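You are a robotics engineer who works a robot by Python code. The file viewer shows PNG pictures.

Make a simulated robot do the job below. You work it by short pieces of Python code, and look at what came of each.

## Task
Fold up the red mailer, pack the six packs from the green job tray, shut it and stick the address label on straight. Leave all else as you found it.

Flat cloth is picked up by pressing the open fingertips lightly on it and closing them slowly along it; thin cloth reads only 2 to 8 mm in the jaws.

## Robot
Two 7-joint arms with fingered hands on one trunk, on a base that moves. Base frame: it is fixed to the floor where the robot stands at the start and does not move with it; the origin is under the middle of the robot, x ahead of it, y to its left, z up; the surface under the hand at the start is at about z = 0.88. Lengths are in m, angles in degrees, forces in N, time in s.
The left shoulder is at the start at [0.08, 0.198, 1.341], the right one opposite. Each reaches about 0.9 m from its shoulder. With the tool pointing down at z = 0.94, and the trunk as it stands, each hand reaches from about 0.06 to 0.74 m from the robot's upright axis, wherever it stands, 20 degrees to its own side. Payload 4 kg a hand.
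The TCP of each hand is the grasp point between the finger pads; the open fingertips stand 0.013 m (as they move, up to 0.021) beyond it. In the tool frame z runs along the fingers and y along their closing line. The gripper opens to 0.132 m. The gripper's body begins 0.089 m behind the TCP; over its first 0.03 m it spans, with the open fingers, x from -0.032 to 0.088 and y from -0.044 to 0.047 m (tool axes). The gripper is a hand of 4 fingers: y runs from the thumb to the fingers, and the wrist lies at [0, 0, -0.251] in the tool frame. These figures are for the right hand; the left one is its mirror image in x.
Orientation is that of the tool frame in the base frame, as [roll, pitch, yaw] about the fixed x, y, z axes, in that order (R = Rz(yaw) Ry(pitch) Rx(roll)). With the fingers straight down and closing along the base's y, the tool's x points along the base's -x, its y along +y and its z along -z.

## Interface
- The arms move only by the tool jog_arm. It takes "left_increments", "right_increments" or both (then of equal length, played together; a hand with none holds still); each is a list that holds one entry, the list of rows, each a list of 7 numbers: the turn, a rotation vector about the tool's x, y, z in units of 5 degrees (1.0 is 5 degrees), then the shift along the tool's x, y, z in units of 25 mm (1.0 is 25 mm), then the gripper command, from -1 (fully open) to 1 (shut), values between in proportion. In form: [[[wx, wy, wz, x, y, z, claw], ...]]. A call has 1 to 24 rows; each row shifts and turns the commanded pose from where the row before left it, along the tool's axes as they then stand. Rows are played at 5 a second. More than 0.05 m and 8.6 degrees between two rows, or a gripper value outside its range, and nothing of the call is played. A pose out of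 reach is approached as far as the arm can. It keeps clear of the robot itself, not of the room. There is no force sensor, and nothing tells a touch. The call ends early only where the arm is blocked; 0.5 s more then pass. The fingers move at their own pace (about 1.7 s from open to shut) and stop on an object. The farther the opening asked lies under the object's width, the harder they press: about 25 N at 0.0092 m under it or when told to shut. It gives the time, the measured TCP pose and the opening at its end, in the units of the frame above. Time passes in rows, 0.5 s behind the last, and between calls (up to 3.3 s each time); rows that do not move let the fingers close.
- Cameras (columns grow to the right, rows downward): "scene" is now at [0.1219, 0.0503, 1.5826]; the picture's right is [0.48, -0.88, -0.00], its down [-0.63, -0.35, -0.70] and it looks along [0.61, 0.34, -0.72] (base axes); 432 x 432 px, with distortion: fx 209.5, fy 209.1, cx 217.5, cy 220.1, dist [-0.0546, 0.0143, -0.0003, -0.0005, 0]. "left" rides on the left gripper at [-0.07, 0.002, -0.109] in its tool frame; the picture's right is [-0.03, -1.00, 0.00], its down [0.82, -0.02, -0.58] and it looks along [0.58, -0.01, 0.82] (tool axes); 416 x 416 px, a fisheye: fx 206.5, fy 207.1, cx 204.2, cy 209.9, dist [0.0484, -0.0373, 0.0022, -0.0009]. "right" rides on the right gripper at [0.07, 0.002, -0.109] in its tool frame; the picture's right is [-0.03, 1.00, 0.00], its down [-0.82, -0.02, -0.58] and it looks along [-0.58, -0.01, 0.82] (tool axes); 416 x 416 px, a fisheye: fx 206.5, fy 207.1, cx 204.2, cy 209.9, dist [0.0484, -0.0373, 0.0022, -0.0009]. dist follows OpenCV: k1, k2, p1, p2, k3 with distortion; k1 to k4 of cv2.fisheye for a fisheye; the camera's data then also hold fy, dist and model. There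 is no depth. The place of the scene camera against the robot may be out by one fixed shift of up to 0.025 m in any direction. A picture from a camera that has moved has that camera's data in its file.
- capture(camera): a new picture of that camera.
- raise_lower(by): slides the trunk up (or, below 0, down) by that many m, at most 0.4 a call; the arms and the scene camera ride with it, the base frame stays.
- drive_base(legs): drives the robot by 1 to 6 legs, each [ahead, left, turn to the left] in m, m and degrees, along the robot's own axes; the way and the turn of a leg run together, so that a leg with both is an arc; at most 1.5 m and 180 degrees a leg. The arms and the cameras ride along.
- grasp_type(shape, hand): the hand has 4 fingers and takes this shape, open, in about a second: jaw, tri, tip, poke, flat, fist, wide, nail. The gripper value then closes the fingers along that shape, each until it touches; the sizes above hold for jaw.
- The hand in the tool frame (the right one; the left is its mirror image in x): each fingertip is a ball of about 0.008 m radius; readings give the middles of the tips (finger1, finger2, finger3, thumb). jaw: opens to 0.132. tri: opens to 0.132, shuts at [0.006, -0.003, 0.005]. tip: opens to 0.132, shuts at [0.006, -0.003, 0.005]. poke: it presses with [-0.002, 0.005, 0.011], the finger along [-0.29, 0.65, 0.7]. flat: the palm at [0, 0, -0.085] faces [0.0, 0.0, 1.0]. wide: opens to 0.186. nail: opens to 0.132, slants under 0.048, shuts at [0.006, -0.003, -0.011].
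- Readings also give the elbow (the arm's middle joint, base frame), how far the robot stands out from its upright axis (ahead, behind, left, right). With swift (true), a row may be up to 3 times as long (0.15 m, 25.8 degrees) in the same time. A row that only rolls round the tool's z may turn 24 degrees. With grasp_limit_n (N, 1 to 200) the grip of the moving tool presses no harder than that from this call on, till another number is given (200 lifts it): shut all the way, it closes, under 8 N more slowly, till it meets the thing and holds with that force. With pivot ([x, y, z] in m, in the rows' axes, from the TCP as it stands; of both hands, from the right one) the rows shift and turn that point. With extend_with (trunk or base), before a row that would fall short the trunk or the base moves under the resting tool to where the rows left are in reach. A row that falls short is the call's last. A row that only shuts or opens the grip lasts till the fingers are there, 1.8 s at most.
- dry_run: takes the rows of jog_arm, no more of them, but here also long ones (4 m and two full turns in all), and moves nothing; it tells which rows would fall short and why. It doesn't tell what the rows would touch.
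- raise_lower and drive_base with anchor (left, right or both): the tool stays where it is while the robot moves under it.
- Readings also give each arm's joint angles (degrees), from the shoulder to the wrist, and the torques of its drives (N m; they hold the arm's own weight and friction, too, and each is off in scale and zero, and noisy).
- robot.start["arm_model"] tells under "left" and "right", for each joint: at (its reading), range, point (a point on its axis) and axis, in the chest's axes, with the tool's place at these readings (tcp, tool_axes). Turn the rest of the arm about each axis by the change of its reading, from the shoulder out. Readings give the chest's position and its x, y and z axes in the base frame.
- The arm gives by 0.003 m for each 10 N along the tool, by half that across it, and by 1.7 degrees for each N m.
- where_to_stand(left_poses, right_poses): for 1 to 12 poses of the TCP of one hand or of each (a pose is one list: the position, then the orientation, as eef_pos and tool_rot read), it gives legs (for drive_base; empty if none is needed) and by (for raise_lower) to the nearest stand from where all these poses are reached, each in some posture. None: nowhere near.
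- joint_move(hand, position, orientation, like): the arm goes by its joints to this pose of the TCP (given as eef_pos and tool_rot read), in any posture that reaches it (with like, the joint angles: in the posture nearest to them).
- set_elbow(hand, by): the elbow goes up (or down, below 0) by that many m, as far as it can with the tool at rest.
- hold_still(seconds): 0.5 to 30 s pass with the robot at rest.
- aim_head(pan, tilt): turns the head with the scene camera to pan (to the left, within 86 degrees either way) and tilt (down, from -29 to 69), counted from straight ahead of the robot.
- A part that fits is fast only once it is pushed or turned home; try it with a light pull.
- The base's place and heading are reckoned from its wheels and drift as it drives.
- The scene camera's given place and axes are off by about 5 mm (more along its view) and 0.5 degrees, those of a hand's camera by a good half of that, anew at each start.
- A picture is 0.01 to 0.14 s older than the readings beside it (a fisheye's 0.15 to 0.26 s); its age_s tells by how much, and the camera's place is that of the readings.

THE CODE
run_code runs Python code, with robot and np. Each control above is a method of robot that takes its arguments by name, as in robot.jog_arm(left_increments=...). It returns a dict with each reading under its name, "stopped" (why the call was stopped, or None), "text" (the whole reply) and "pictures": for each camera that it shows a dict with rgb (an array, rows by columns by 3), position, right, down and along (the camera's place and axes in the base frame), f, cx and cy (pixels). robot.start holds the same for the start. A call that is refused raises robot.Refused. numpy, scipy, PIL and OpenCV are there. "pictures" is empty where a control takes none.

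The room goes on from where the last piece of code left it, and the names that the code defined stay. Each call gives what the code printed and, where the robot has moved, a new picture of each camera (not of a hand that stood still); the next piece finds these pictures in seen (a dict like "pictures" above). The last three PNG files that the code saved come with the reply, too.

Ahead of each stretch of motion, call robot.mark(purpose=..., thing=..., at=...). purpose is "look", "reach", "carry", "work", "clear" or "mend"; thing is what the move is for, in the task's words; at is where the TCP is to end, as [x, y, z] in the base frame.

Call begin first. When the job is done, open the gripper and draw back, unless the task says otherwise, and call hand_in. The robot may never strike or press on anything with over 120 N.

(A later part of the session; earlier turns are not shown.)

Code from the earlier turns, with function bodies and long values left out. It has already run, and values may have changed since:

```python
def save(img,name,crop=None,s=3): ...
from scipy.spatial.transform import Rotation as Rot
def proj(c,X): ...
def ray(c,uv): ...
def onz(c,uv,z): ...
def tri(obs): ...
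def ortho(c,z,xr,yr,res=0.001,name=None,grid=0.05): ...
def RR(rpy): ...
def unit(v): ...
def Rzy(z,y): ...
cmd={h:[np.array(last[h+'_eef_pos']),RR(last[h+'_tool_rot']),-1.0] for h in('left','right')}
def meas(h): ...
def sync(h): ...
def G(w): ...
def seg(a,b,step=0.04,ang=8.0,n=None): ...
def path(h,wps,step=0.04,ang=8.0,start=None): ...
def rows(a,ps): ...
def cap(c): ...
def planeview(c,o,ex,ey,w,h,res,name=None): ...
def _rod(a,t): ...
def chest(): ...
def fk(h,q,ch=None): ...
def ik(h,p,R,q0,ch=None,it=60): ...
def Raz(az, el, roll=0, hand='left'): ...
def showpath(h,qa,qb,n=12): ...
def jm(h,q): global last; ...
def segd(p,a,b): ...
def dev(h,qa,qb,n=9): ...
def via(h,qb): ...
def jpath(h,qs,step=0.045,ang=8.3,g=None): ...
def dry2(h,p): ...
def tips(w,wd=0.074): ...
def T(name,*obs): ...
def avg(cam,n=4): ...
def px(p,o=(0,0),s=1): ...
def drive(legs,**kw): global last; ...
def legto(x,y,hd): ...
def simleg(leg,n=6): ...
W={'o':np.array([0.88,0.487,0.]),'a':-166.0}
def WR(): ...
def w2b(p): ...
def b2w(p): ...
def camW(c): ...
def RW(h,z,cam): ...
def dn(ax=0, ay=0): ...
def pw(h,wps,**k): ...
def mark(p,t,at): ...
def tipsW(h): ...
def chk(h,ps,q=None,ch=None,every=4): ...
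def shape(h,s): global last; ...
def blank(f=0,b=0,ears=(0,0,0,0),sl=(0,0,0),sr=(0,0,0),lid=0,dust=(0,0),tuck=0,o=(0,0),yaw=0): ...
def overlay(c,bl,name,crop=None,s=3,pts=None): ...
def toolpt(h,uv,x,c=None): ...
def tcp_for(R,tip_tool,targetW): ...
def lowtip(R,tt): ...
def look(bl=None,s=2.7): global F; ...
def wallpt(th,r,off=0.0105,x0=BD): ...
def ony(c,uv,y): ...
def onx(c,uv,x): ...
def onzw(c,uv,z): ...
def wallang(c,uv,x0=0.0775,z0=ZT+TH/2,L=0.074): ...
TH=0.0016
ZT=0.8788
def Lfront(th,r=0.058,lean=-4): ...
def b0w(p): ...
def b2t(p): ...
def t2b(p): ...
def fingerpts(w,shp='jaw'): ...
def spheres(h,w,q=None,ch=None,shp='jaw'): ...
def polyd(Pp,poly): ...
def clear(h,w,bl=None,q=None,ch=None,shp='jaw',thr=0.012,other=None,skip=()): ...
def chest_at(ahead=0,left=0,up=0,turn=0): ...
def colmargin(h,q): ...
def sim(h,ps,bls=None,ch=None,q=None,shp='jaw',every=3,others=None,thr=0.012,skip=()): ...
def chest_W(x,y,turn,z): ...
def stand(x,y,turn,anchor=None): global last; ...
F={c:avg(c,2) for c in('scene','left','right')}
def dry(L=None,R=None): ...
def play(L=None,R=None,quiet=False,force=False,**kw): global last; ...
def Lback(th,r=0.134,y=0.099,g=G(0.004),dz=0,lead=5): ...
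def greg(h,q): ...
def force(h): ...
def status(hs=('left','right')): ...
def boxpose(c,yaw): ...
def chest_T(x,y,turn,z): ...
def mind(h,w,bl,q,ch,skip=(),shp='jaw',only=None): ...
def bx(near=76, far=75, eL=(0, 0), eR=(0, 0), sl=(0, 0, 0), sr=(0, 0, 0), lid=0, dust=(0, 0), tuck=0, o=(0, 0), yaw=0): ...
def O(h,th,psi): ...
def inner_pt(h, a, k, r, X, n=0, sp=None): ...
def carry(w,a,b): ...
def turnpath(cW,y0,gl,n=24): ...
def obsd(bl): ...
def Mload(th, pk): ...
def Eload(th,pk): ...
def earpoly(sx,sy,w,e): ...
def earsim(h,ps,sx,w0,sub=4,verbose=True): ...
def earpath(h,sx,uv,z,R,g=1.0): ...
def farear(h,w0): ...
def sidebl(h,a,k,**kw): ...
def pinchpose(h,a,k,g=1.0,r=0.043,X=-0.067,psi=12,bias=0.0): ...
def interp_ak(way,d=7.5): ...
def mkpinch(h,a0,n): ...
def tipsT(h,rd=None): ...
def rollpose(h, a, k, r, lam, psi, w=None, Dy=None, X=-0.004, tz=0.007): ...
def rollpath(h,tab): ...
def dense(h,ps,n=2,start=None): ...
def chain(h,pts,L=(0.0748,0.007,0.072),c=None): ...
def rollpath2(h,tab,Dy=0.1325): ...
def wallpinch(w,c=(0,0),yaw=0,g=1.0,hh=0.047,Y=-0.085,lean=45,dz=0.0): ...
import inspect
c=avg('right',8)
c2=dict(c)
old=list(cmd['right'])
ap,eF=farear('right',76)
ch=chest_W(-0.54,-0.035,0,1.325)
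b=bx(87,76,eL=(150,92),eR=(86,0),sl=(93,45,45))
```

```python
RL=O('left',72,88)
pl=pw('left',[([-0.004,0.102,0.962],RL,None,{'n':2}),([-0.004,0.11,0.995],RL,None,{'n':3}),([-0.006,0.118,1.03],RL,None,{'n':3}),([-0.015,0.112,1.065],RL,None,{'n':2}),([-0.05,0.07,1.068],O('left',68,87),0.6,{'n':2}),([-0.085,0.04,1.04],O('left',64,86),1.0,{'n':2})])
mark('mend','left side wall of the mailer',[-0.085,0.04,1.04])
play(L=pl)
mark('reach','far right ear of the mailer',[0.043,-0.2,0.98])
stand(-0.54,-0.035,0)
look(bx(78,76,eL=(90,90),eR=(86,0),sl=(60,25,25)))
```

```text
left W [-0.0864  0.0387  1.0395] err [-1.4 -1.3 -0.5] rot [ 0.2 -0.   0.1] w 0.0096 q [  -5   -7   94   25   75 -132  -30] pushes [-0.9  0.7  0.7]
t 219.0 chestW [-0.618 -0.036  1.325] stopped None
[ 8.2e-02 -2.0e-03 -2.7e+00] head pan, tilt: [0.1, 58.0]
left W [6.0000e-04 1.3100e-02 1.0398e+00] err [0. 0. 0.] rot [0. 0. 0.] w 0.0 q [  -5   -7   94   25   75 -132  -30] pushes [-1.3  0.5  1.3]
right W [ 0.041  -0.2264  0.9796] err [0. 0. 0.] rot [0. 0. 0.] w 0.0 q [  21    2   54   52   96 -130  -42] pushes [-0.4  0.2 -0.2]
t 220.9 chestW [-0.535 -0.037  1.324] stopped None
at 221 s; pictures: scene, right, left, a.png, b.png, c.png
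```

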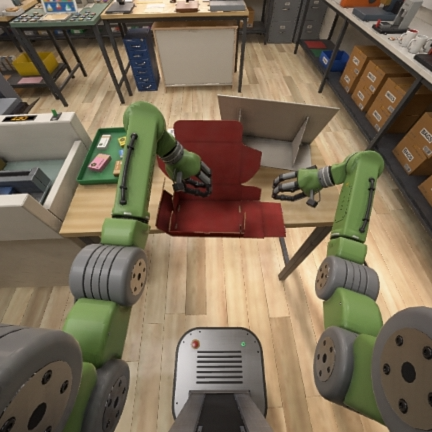

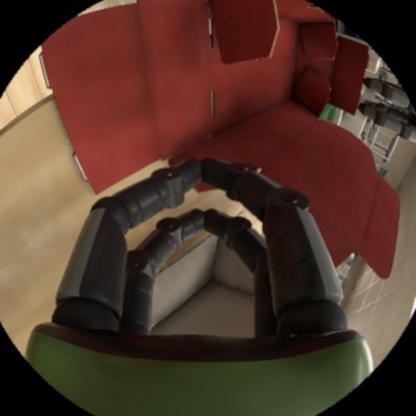

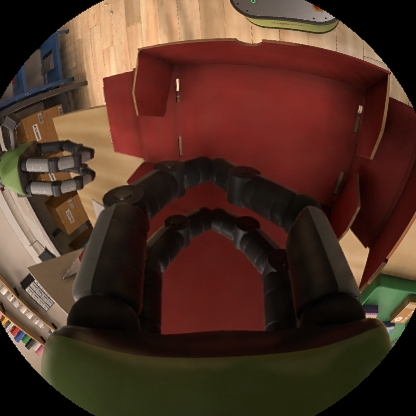

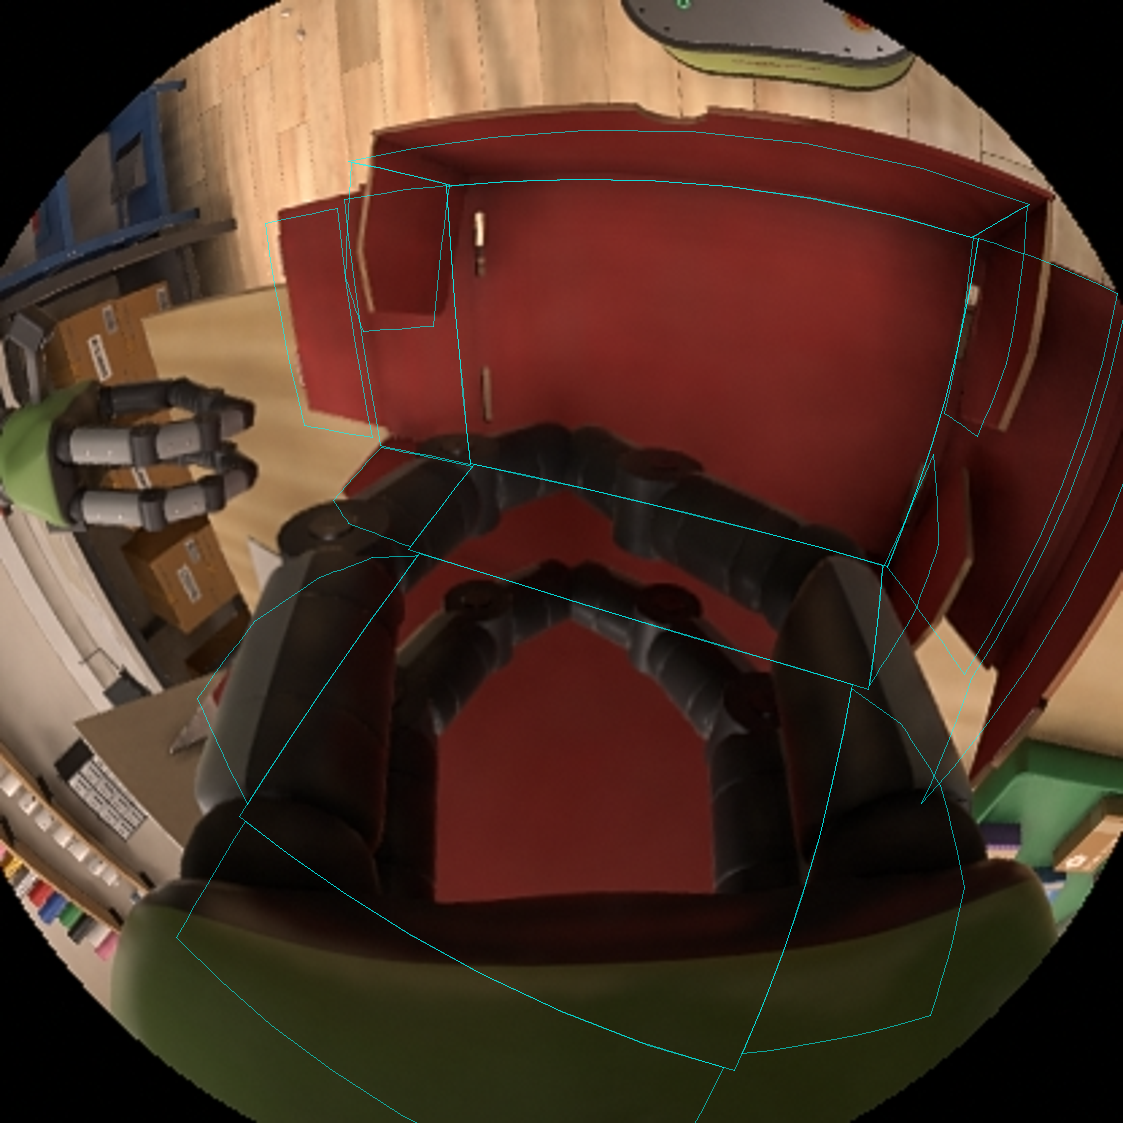

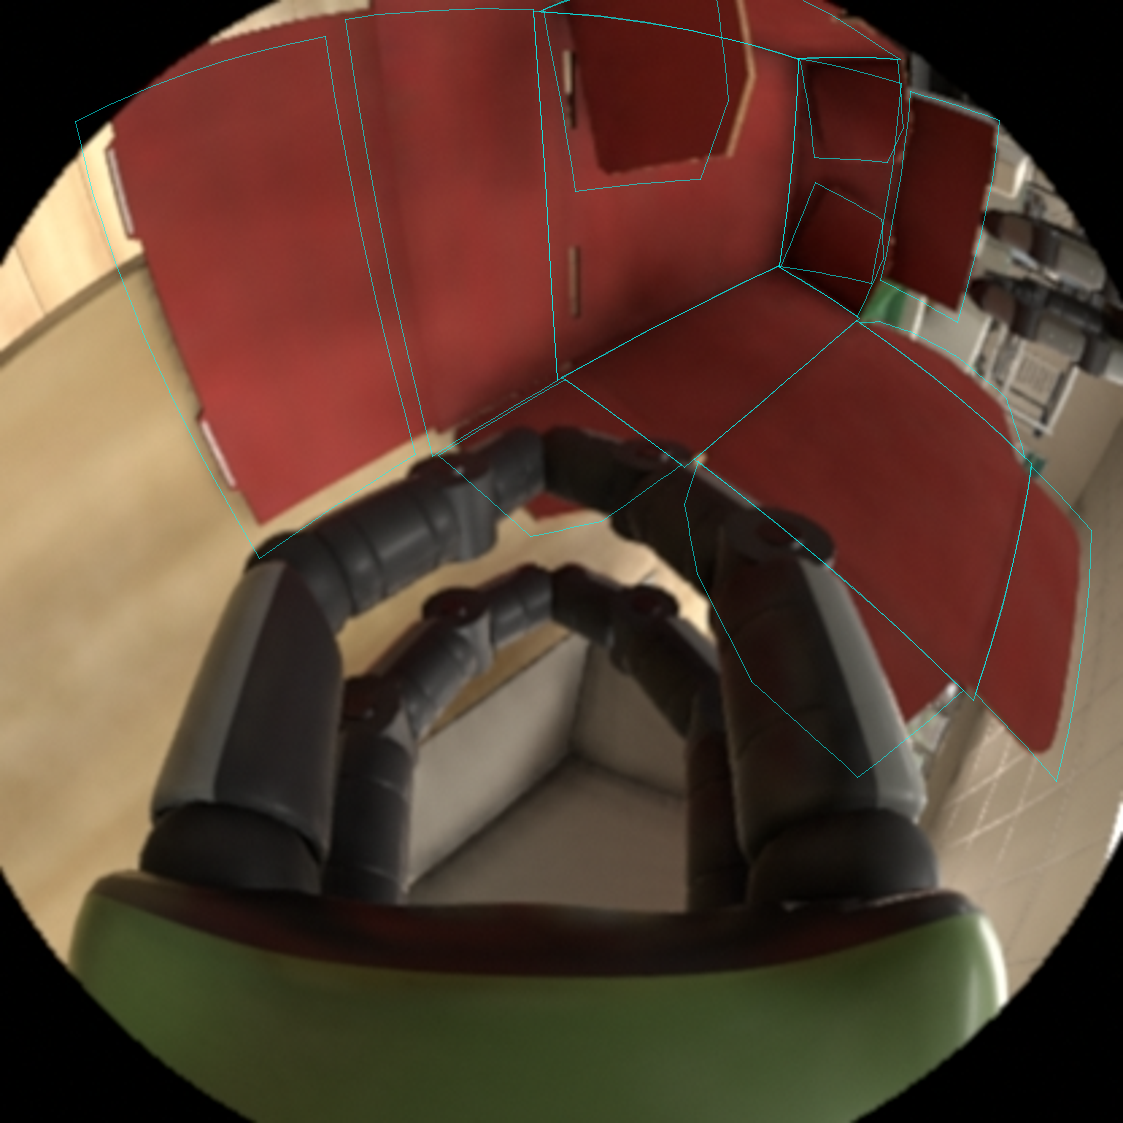

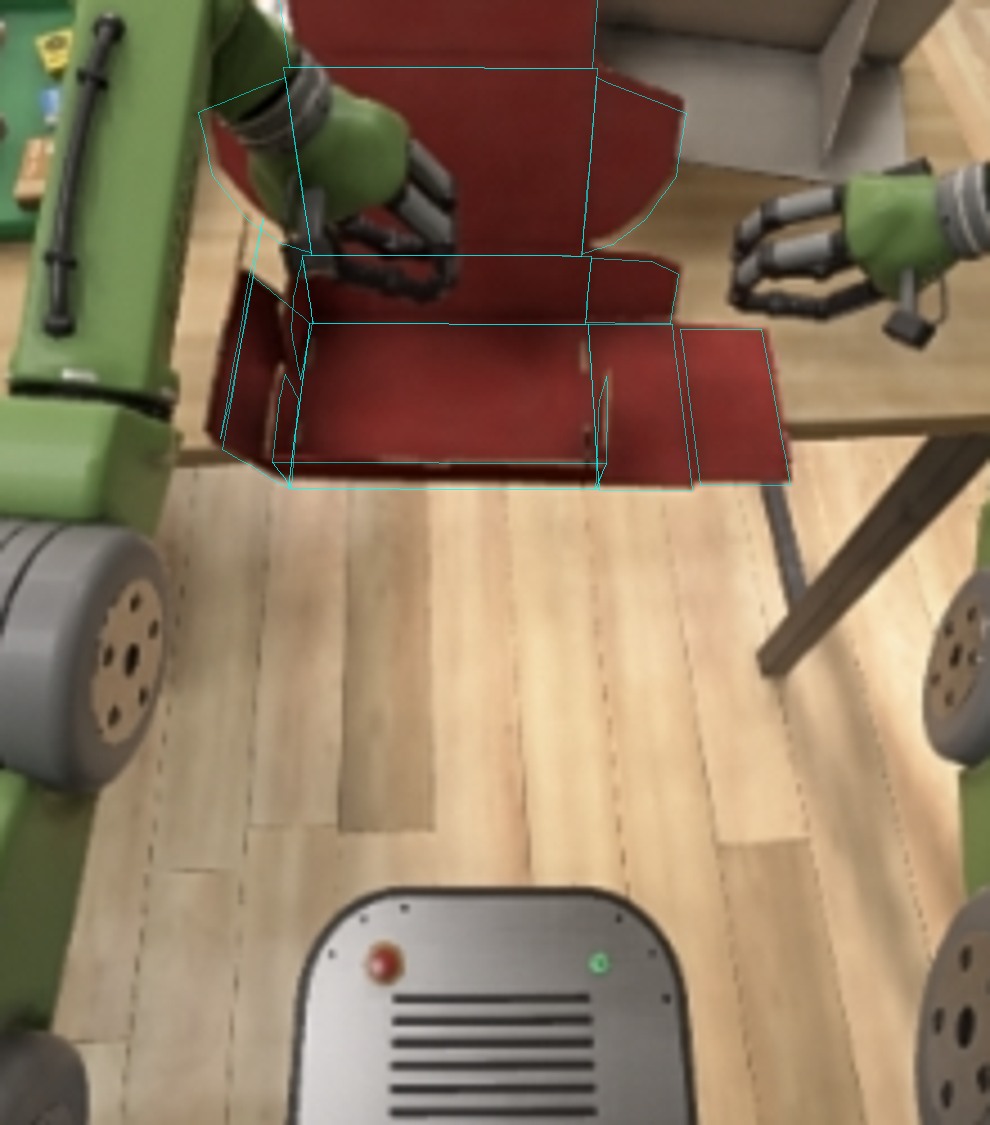

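```python
from scipy.optimize import least_squares
P0=dict(ox=0,oy=0,yaw=0,near=78,far=76,eLn=90,eLf=90,eRn=86,eRf=0,aL=60,kL=50,aR=0,kR=0,lid=0,dL=0,dR=0,tuck=0)
def model(P):
    return bx(P['near'],P['far'],eL=(P['eLn'],P['eLf']),eR=(P['eRn'],P['eRf']),sl=(P['aL'],P['kL']/2,P['kL']/2),sr=(P['aR'],P['kR']/2,P['kR']/2),lid=P['lid'],dust=(P['dL'],P['dR']),tuck=P['tuck'],o=(P['ox'],P['oy']),yaw=P['yaw'])
b=model(P0)
for k,v in b.items(): print(k,np.round(v,3).tolist())
```

```text
base [[0.082, 0.123, 0.88], [0.081, -0.123, 0.88], [-0.082, -0.123, 0.88], [-0.081, 0.123, 0.88]]
front [[-0.081, 0.12, 0.88], [-0.082, -0.12, 0.88], [-0.097, -0.12, 0.952], [-0.097, 0.12, 0.952]]
frontearL [[-0.082, -0.12, 0.882], [-0.009, -0.125, 0.898], [-0.02, -0.125, 0.95], [-0.047, -0.123, 0.957], [-0.096, -0.12, 0.95]]
frontearR [[-0.082, 0.12, 0.882], [-0.009, 0.12, 0.898], [-0.02, 0.12, 0.95], [-0.047, 0.12, 0.957], [-0.096, 0.12, 0.95]]
back [[0.082, 0.12, 0.88], [0.081, -0.12, 0.88], [0.099, -0.12, 0.951], [0.099, 0.12, 0.951]]
backearL [[0.082, -0.12, 0.882], [0.082, -0.195, 0.882], [0.095, -0.195, 0.934], [0.098, -0.17, 0.946], [0.099, -0.12, 0.949]]
backearR [[0.082, 0.12, 0.882], [0.009, 0.12, 0.9], [0.022, 0.12, 0.952], [0.049, 0.12, 0.958], [0.099, 0.12, 0.949]]
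lid [[0.099, 0.112, 0.951], [0.099, -0.112, 0.951], [0.138, -0.112, 1.108], [0.138, 0.112, 1.108]]
tuck [[0.138, 0.108, 1.108], [0.138, -0.108, 1.108], [0.155, -0.108, 1.174], [0.155, 0.108, 1.174]]
dustL [[0.1, -0.112, 0.953], [0.102, -0.137, 0.963], [0.108, -0.16, 0.985], [0.117, -0.18, 1.024], [0.13, -0.18, 1.075], [0.137, -0.112, 1.102]]
dustR [[0.1, 0.112, 0.953], [0.102, 0.137, 0.963], [0.108, 0.16, 0.985], [0.117, 0.18, 1.024], [0.13, 0.18, 1.075], [0.137, 0.112, 1.102]]
outerL [[0.082, -0.123, 0.88], [-0.082, -0.123, 0.88], [-0.082, -0.197, 0.88], [0.082, -0.197, 0.88]]
innerL [[0.077, -0.204, 0.88], [-0.077, -0.204, 0.88], [-0.077, -0.276, 0.88], [0.077, -0.276, 0.88]]
outerR [[0.082, 0.123, 0.88], [-0.082, 0.123, 0.88], [-0.082, 0.16, 0.944], [0.082, 0.16, 0.944]]
innerR [[0.077, 0.161, 0.951], [-0.077, 0.161, 0.951], [-0.077, 0.136, 1.019], [0.077, 0.136, 1.019]]
at 221 s; pictures: none, as the robot has not moved
```

```python
def feat(P,b,f):
    if isinstance(f[0],str): return b[f[0]][f[1]]
    return Rot.from_euler('z',P['yaw'],degrees=True).apply([f[0],f[1],0])+[P['ox'],P['oy'],ZT+TH]
def fitbox(obs,free,P,s=2.7):
    P=dict(P); sc={'ox':0.001,'oy':0.001}
    def res(x):
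        Q=dict(P); Q.update({k:P[k]+v*sc.get(k,1) for k,v in zip(free,x)}); b=model(Q)
        return np.concatenate([proj(camW(F[c]),feat(Q,b,f))-px(p,s=s) for c,p,f in obs]+[x*0.005])
    r=least_squares(res,np.zeros(len(free)),loss='soft_l1')
    P.update({k:P[k]+v*sc.get(k,1) for k,v in zip(free,r.x)})
    print({k:round(P[k],4 if k in sc else 1) for k in free}); print(np.round(r.fun[:2*len(obs)].reshape(-1,2),1).tolist())
    return P
obs=[('left',(376,133),('front',2)),('left',(1052,197),('front',3)),('left',(373,311),('frontearL',2)),('left',(446,316),('frontearL',1)),('left',(1003,430),('frontearR',2)),('left',(966,468),('backearR',2)),('left',(278,212),('innerL',2)),
('left',(479,212),(-0.058,-0.1175)),('left',(481,275),(-0.026,-0.1175)),('left',(485,367),(0.026,-0.1175)),('left',(488,421),(0.058,-0.1175)),('left',(973,286),(-0.058,0.1175)),
('right',(574,247),(0.026,-0.1175)),('right',(575,317),(0.058,-0.1175)),('right',(567,50),(-0.058,-0.1175)),('right',(573,128),(-0.026,-0.1175)),('right',(260,525),('innerL',3)),('right',(731,156),('frontearL',2)),('right',(610,175),('frontearL',1)),
('right',(997,122),('innerR',2)),('right',(957,310),('innerR',3)),('right',(908,92),('innerR',1)),('right',(885,277),('innerR',0)),('right',(958,685),('lid',2))]
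P=fitbox(obs,['ox','oy','yaw','near','far','eLn','eLf','eRn','aL','kL'],P0)
b=model(P); overlay(F['left'],b,'a.png',None,2.7); overlay(F['right'],b,'b.png',None,2.7)
```

```text
{'ox': np.float64(-0.0042), 'oy': np.float64(0.0097), 'yaw': np.float64(-0.9), 'near': np.float64(74.5), 'far': np.float64(74.5), 'eLn': np.float64(92.6), 'eLf': np.float64(89.2), 'eRn': np.float64(87.8), 'aL': np.float64(53.5), 'kL': np.float64(52.3)}
[[-2.8, 0.1], [3.4, 0.3], [0.7, 0.4], [0.2, -0.1], [0.3, -1.1], [-0.4, 32.0], [-1.7, -1.0], [-1.6, 1.9], [-1.3, 0.9], [-0.9, 1.3], [-0.7, 0.7], [3.2, 2.0], [0.0, -0.7], [0.3, -1.7], [-0.1, 0.8], [-1.2, -0.6], [3.6, 1.2], [0.1, -2.7], [-1.6, -1.9], [0.3, -1.0], [0.3, 0.6], [0.5, -0.4], [-1.6, -1.5], [6.1, 0.5]]
at 221 s; pictures: a.png, b.png
```

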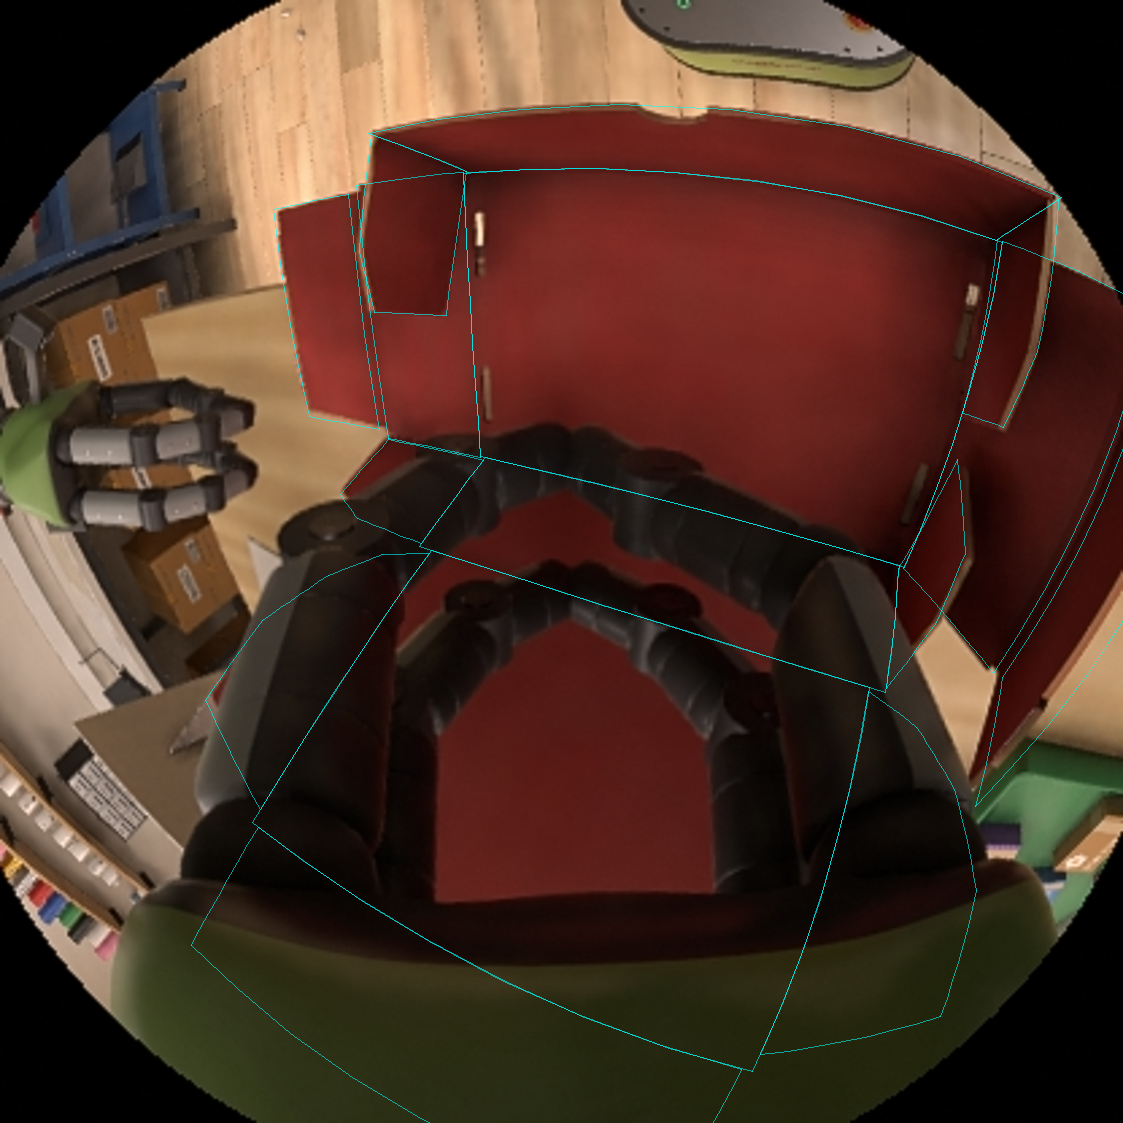

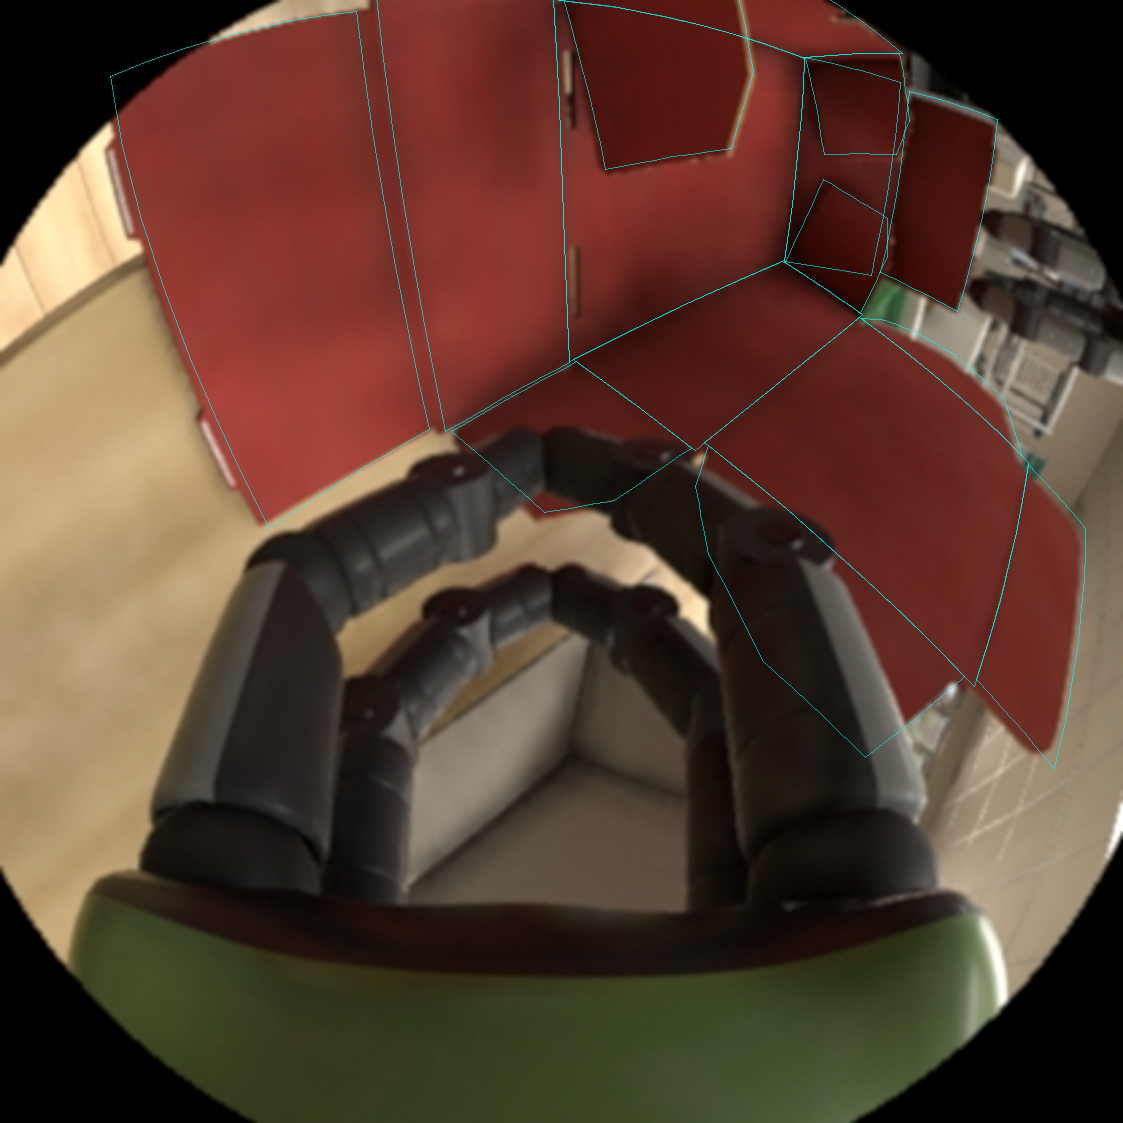

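```python
def recentre(P):
    W['o']=w2b([P['ox'],P['oy'],0])*[1,1,0]; W['a']+=P['yaw']; P['ox']=P['oy']=P['yaw']=0
recentre(P)
RV=O('left',90,90)
pl=pw('left',[([0.0,0.025,0.97],O('left',80,88),G(0.05),{'n':3}),([0.0,0.04,0.905],RV,G(0.08),{'n':3}),([0.0,0.04,0.891],RV,None,{'n':1}),([0.0,0.04,0.879],RV,None,{'n':2})])
ap,eF=farear('right',74)
pr=[list(cmd['right'])]*3+ap
b=model(P)
sim('left',pl,b,every=4,skip=('base',)); sim('right',pr,b,every=4)
print(len(pl),len(pr))
mark('reach','far right ear of the mailer',b2w(pr[-1][0]))
play(L=pl,R=pr)
print(np.round(tipsW('left'),4))
look(b)
```

```text
l 0 [0.003 0.011 1.017] [  -7   -7   91   26   69 -132  -30]   
l 4 [-0.     0.035  0.927] [ -13   -5   78   29   48 -127  -33]   
l 6 [0.    0.04  0.891] [ -14   -3   72   30   43 -123  -35]   tip-table -1
l 7 [0.    0.04  0.885] [ -14   -3   71   30   42 -122  -35]   tip-table -7
l 8 [0.    0.04  0.879] [ -14   -3   70   30   41 -121  -36]   tip-table -8
r 0 [ 0.049 -0.235  0.98 ] [  21    3   53   52   96 -130  -42]   
r 4 [ 0.075 -0.215  0.965] [  18    8   47   51   90 -122  -48]   
r 8 [ 0.148 -0.176  0.912] [ 12  21  29  44  77 -97 -65]   mid-backearL 10 | tip-table 11
9 9
left W [0.0028 0.0398 0.8957] err [ 2.8 -0.2 16.7] rot [-0.2 -0.9  0.2] w 0.0814 q [ -14   -3   72   29   42 -121  -36] pushes [  2.7  -0.7 -31. ]
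right W [ 0.1458 -0.1758  0.9135] err [-1.7  0.2  1.5] rot [-0.1 -0.   0. ] w 0.0 q [ 12  21  30  42  76 -96 -66] pushes [-0.8 -1.3  0.5]
t 223.2 chestW [-0.535 -0.055  1.33 ] stopped None
[[-0.0154 -0.0055  0.8922]
 [ 0.0208 -0.0177  0.892 ]
 [ 0.021   0.0868  0.8912]
 [-0.0158  0.0954  0.8907]]
at 223 s; pictures: scene, right, left, a.png, b.png, c.png
```

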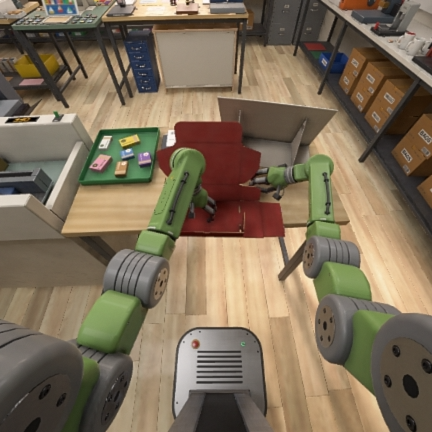

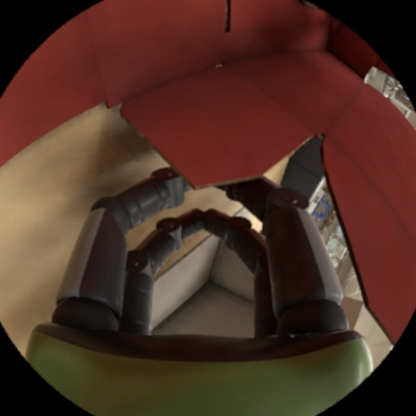

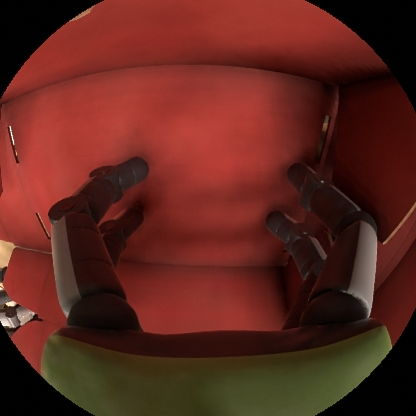

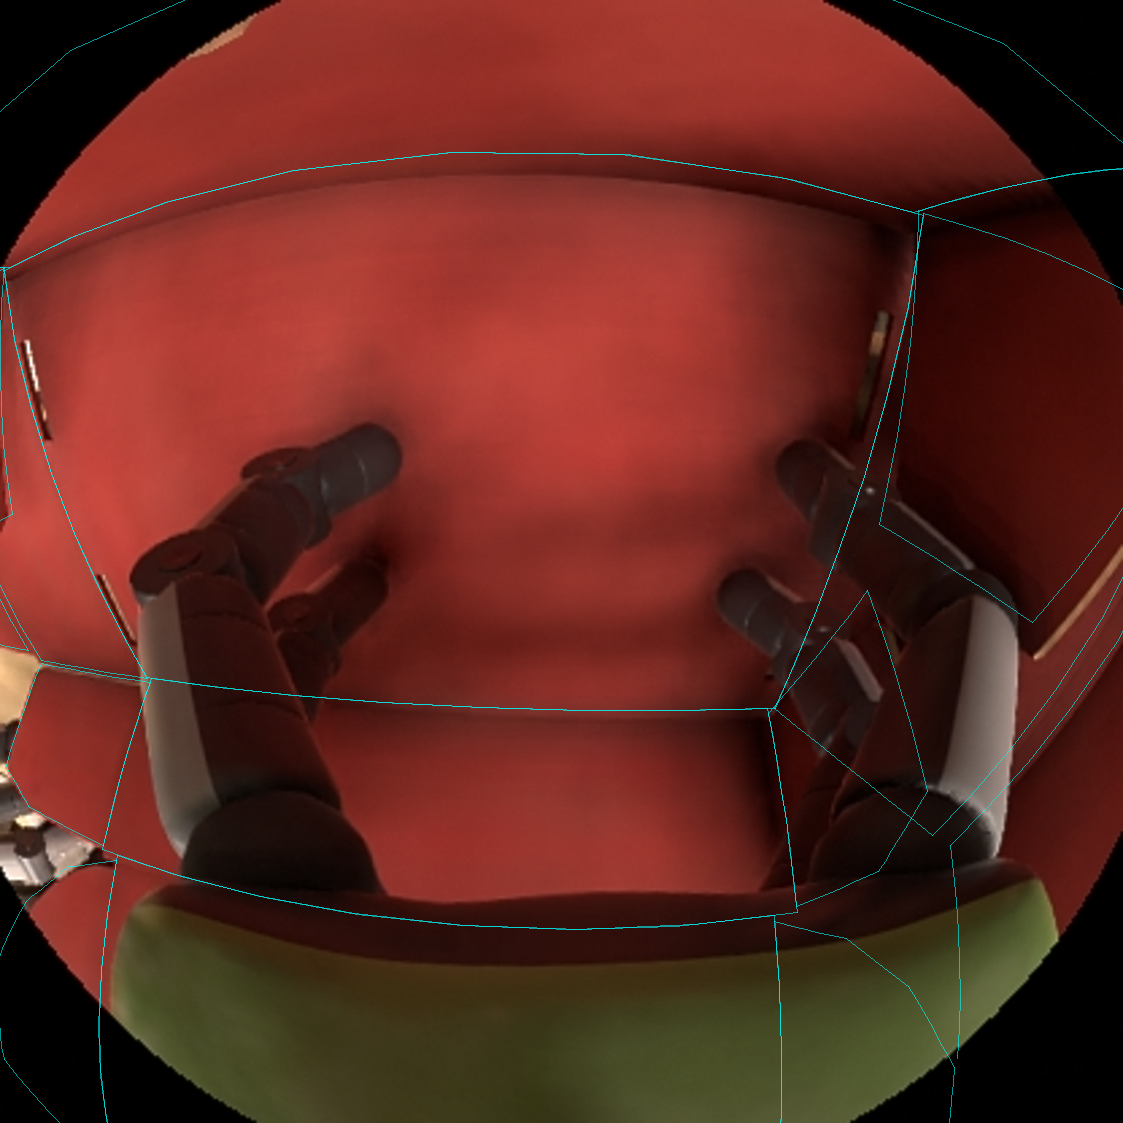

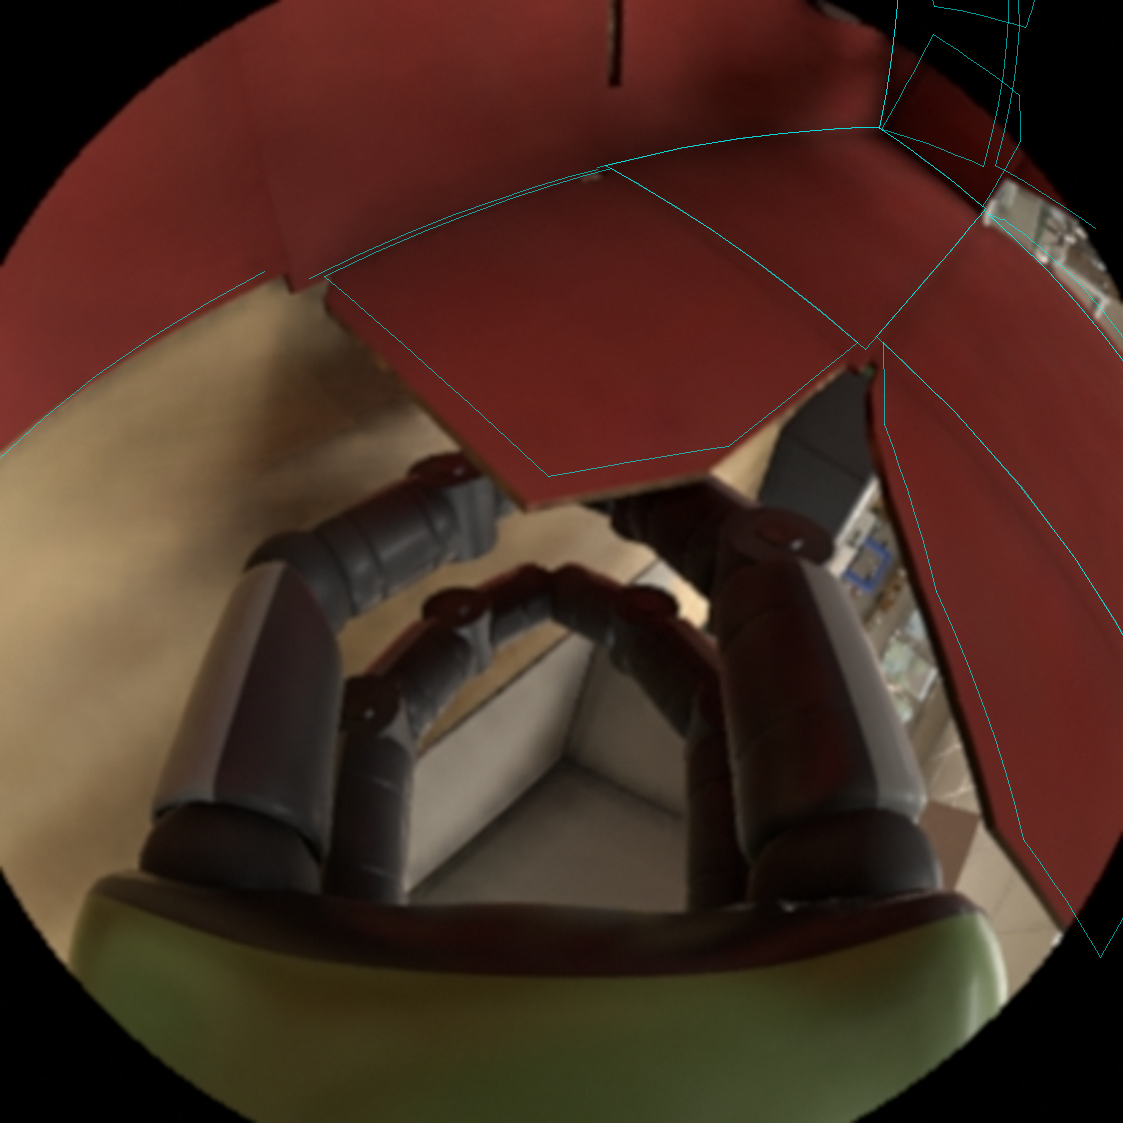

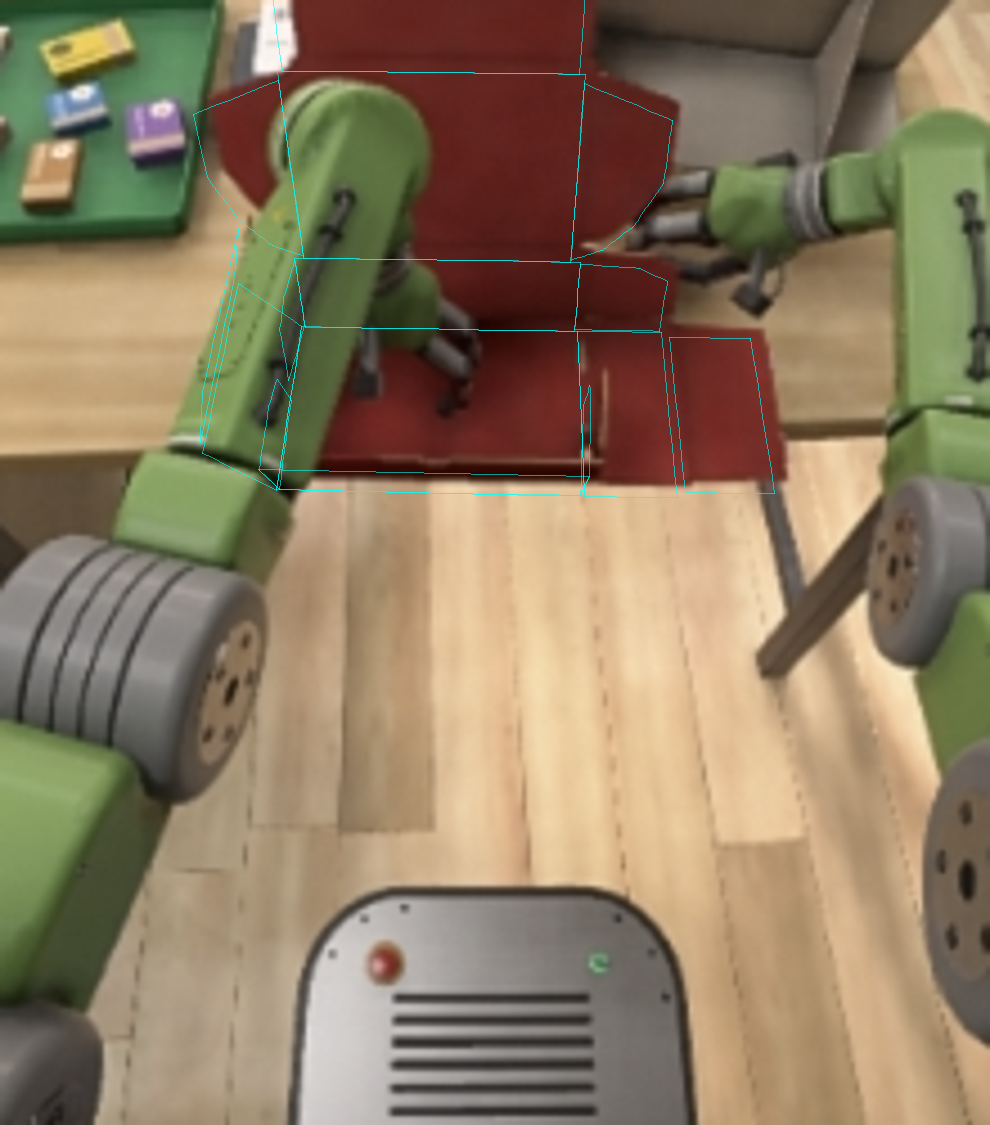

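```python
off=WR().apply([0.003,-0.002,0])
e=[[p[0]+off,p[1],p[2]] for p in eF[1:9]]
e.append([(eF[8][0]+eF[9][0])/2+off,eF[9][1],1.0])
pr=dense('right',e,2)
mark('work','far right ear of the mailer',b2w(pr[-1][0]))
play(R=pr); status(('left',))
P.update(ox=0.003,oy=-0.002,eRf=160,far=70); look(model(P))
```

```text
right W [ 0.052  -0.0756  0.9131] err [-2.  -0.1  1.1] rot [-0.1 -0.  -0.2] w 0.0 q [   2    7   44   44   83 -109  -51] pushes [-0.2  0.5 -0.1]
t 227.5 chestW [-0.536 -0.054  1.33 ] stopped None
left W [0.0031 0.0395 0.8962] err [ 3.1 -0.5 17.2] rot [-0.5 -1.   0.1] w 0.0766 q [ -14   -2   68   35   43 -124  -34] pushes [  2.5  -0.  -31.2]
t 227.5 chestW [-0.536 -0.054  1.33 ] stopped None
at 227 s; pictures: scene, right, left, a.png, b.png, c.png
```

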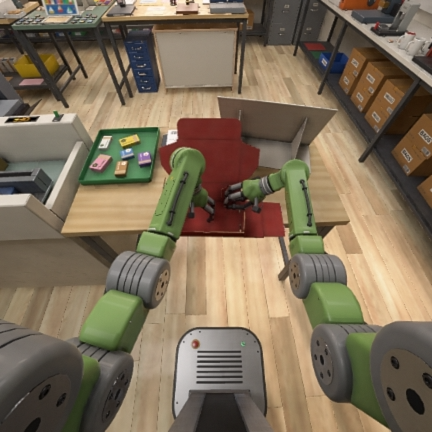

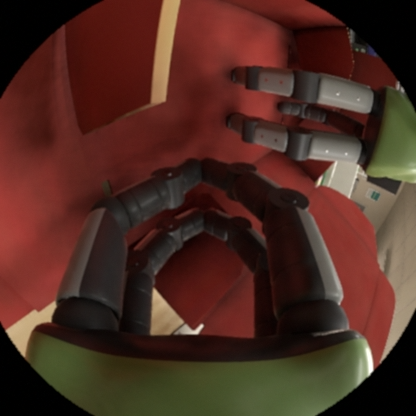

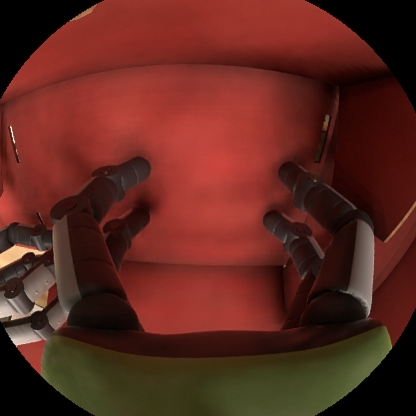

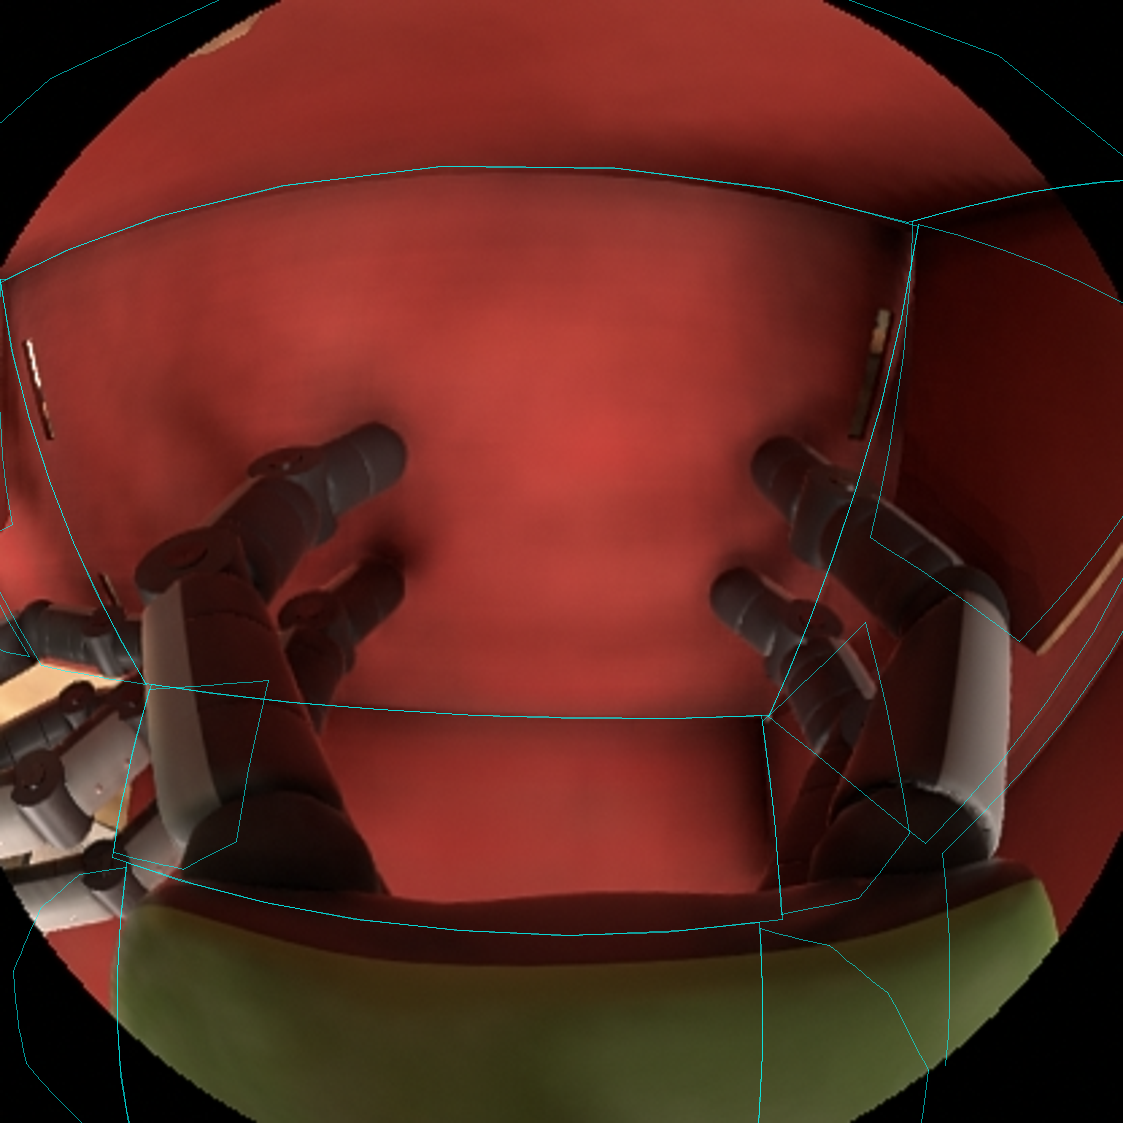

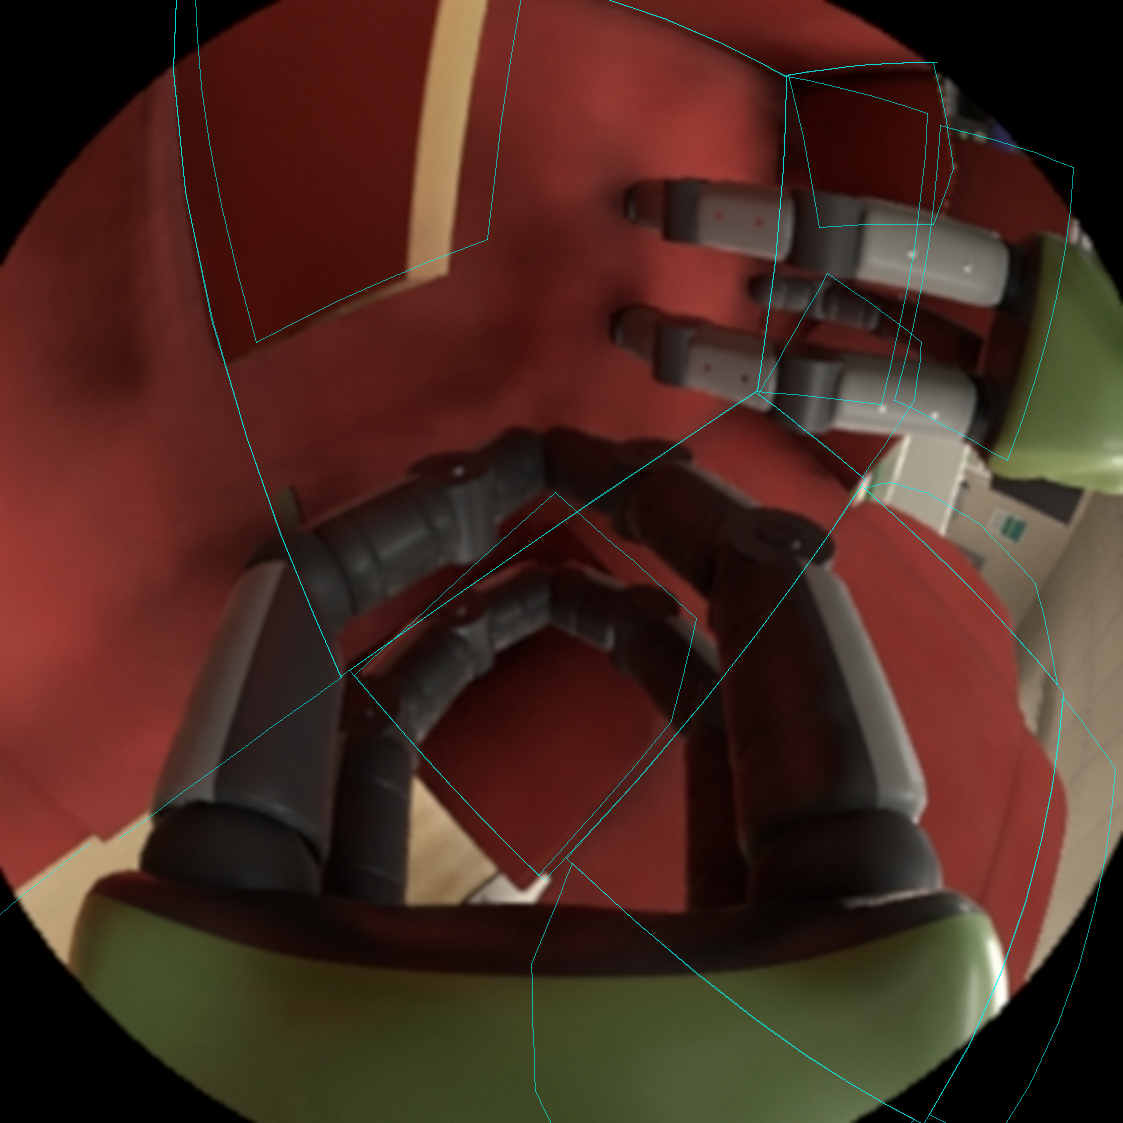

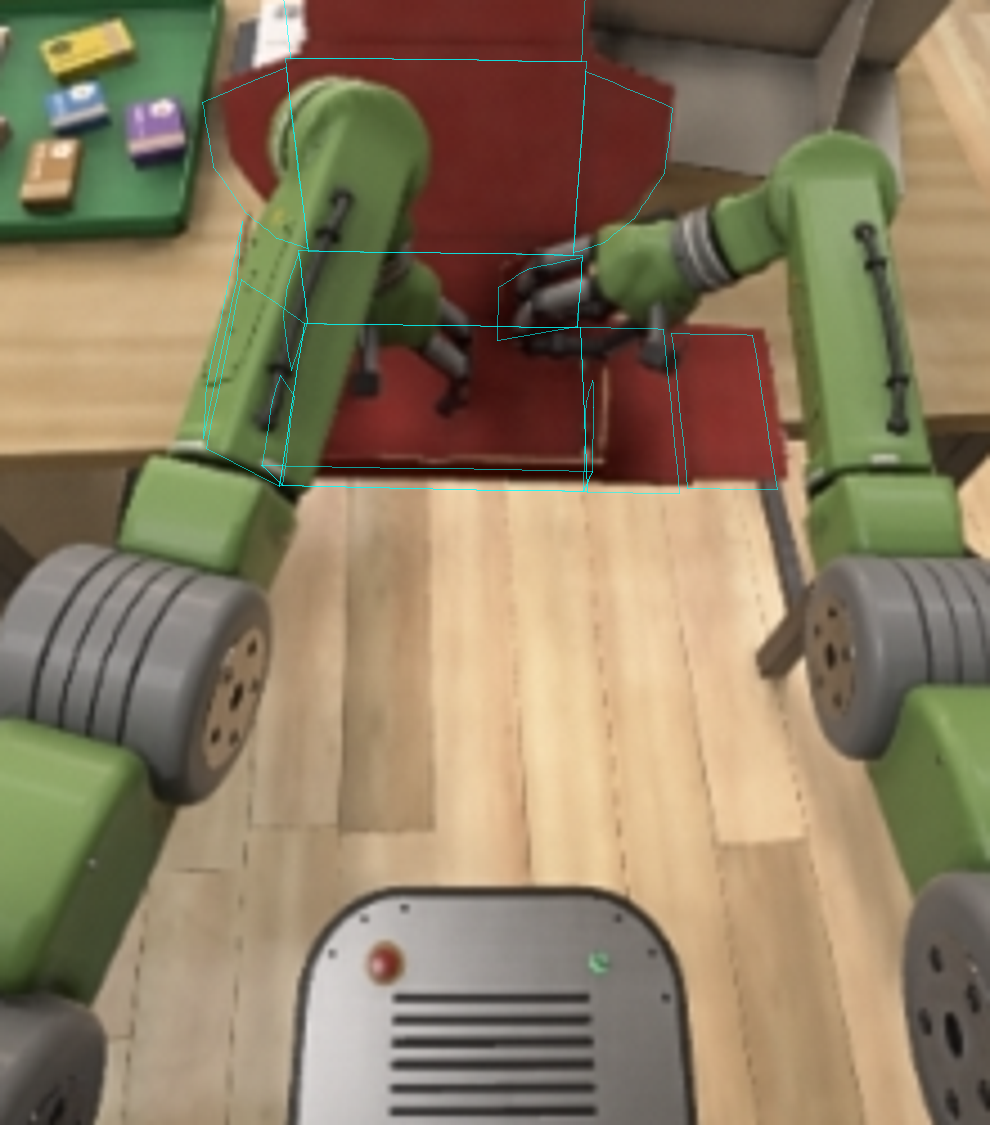

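```python
S,N=spheres('right',[w2b([0,0,0]),O('right',42,85),1.0]); Sw=b2w(S[:,:3])
for p,r,n in zip(Sw,S[:,3],N):
    if p[2]<0.012 and p[0]>0.005: print(n,np.round(p,4),r,'under',round(p[2]-r,4))
print(np.round(tipsW('right')-b2w(meas('right')[0]),4))
```

```text
mid [ 0.0137 -0.0615  0.0055] 0.0115 under -0.006
mid [ 0.0146 -0.0504  0.0027] 0.01117 under -0.0085
mid [ 0.0155 -0.0392 -0.0002] 0.01084 under -0.0111
dist [ 0.0164 -0.0278 -0.0032] 0.0105 under -0.0137
dist [ 0.0171 -0.0196 -0.0049] 0.009840000000000002 under -0.0147
dist [0.0177 0.0053 0.0119] 0.00918 under 0.0028
dist [ 0.0177 -0.0113 -0.0065] 0.00918 under -0.0157
tip [0.0184 0.0079 0.0037] 0.0085 under -0.0048
tip [ 0.0184 -0.0028 -0.0082] 0.0085 under -0.0167
[[-0.0162  0.0072 -0.0016]
 [ 0.0186  0.0061  0.0007]
 [ 0.0177  0.0003 -0.0051]
 [-0.0189  0.0009 -0.0071]]
at 227 s; pictures: none, as the robot has not moved
```

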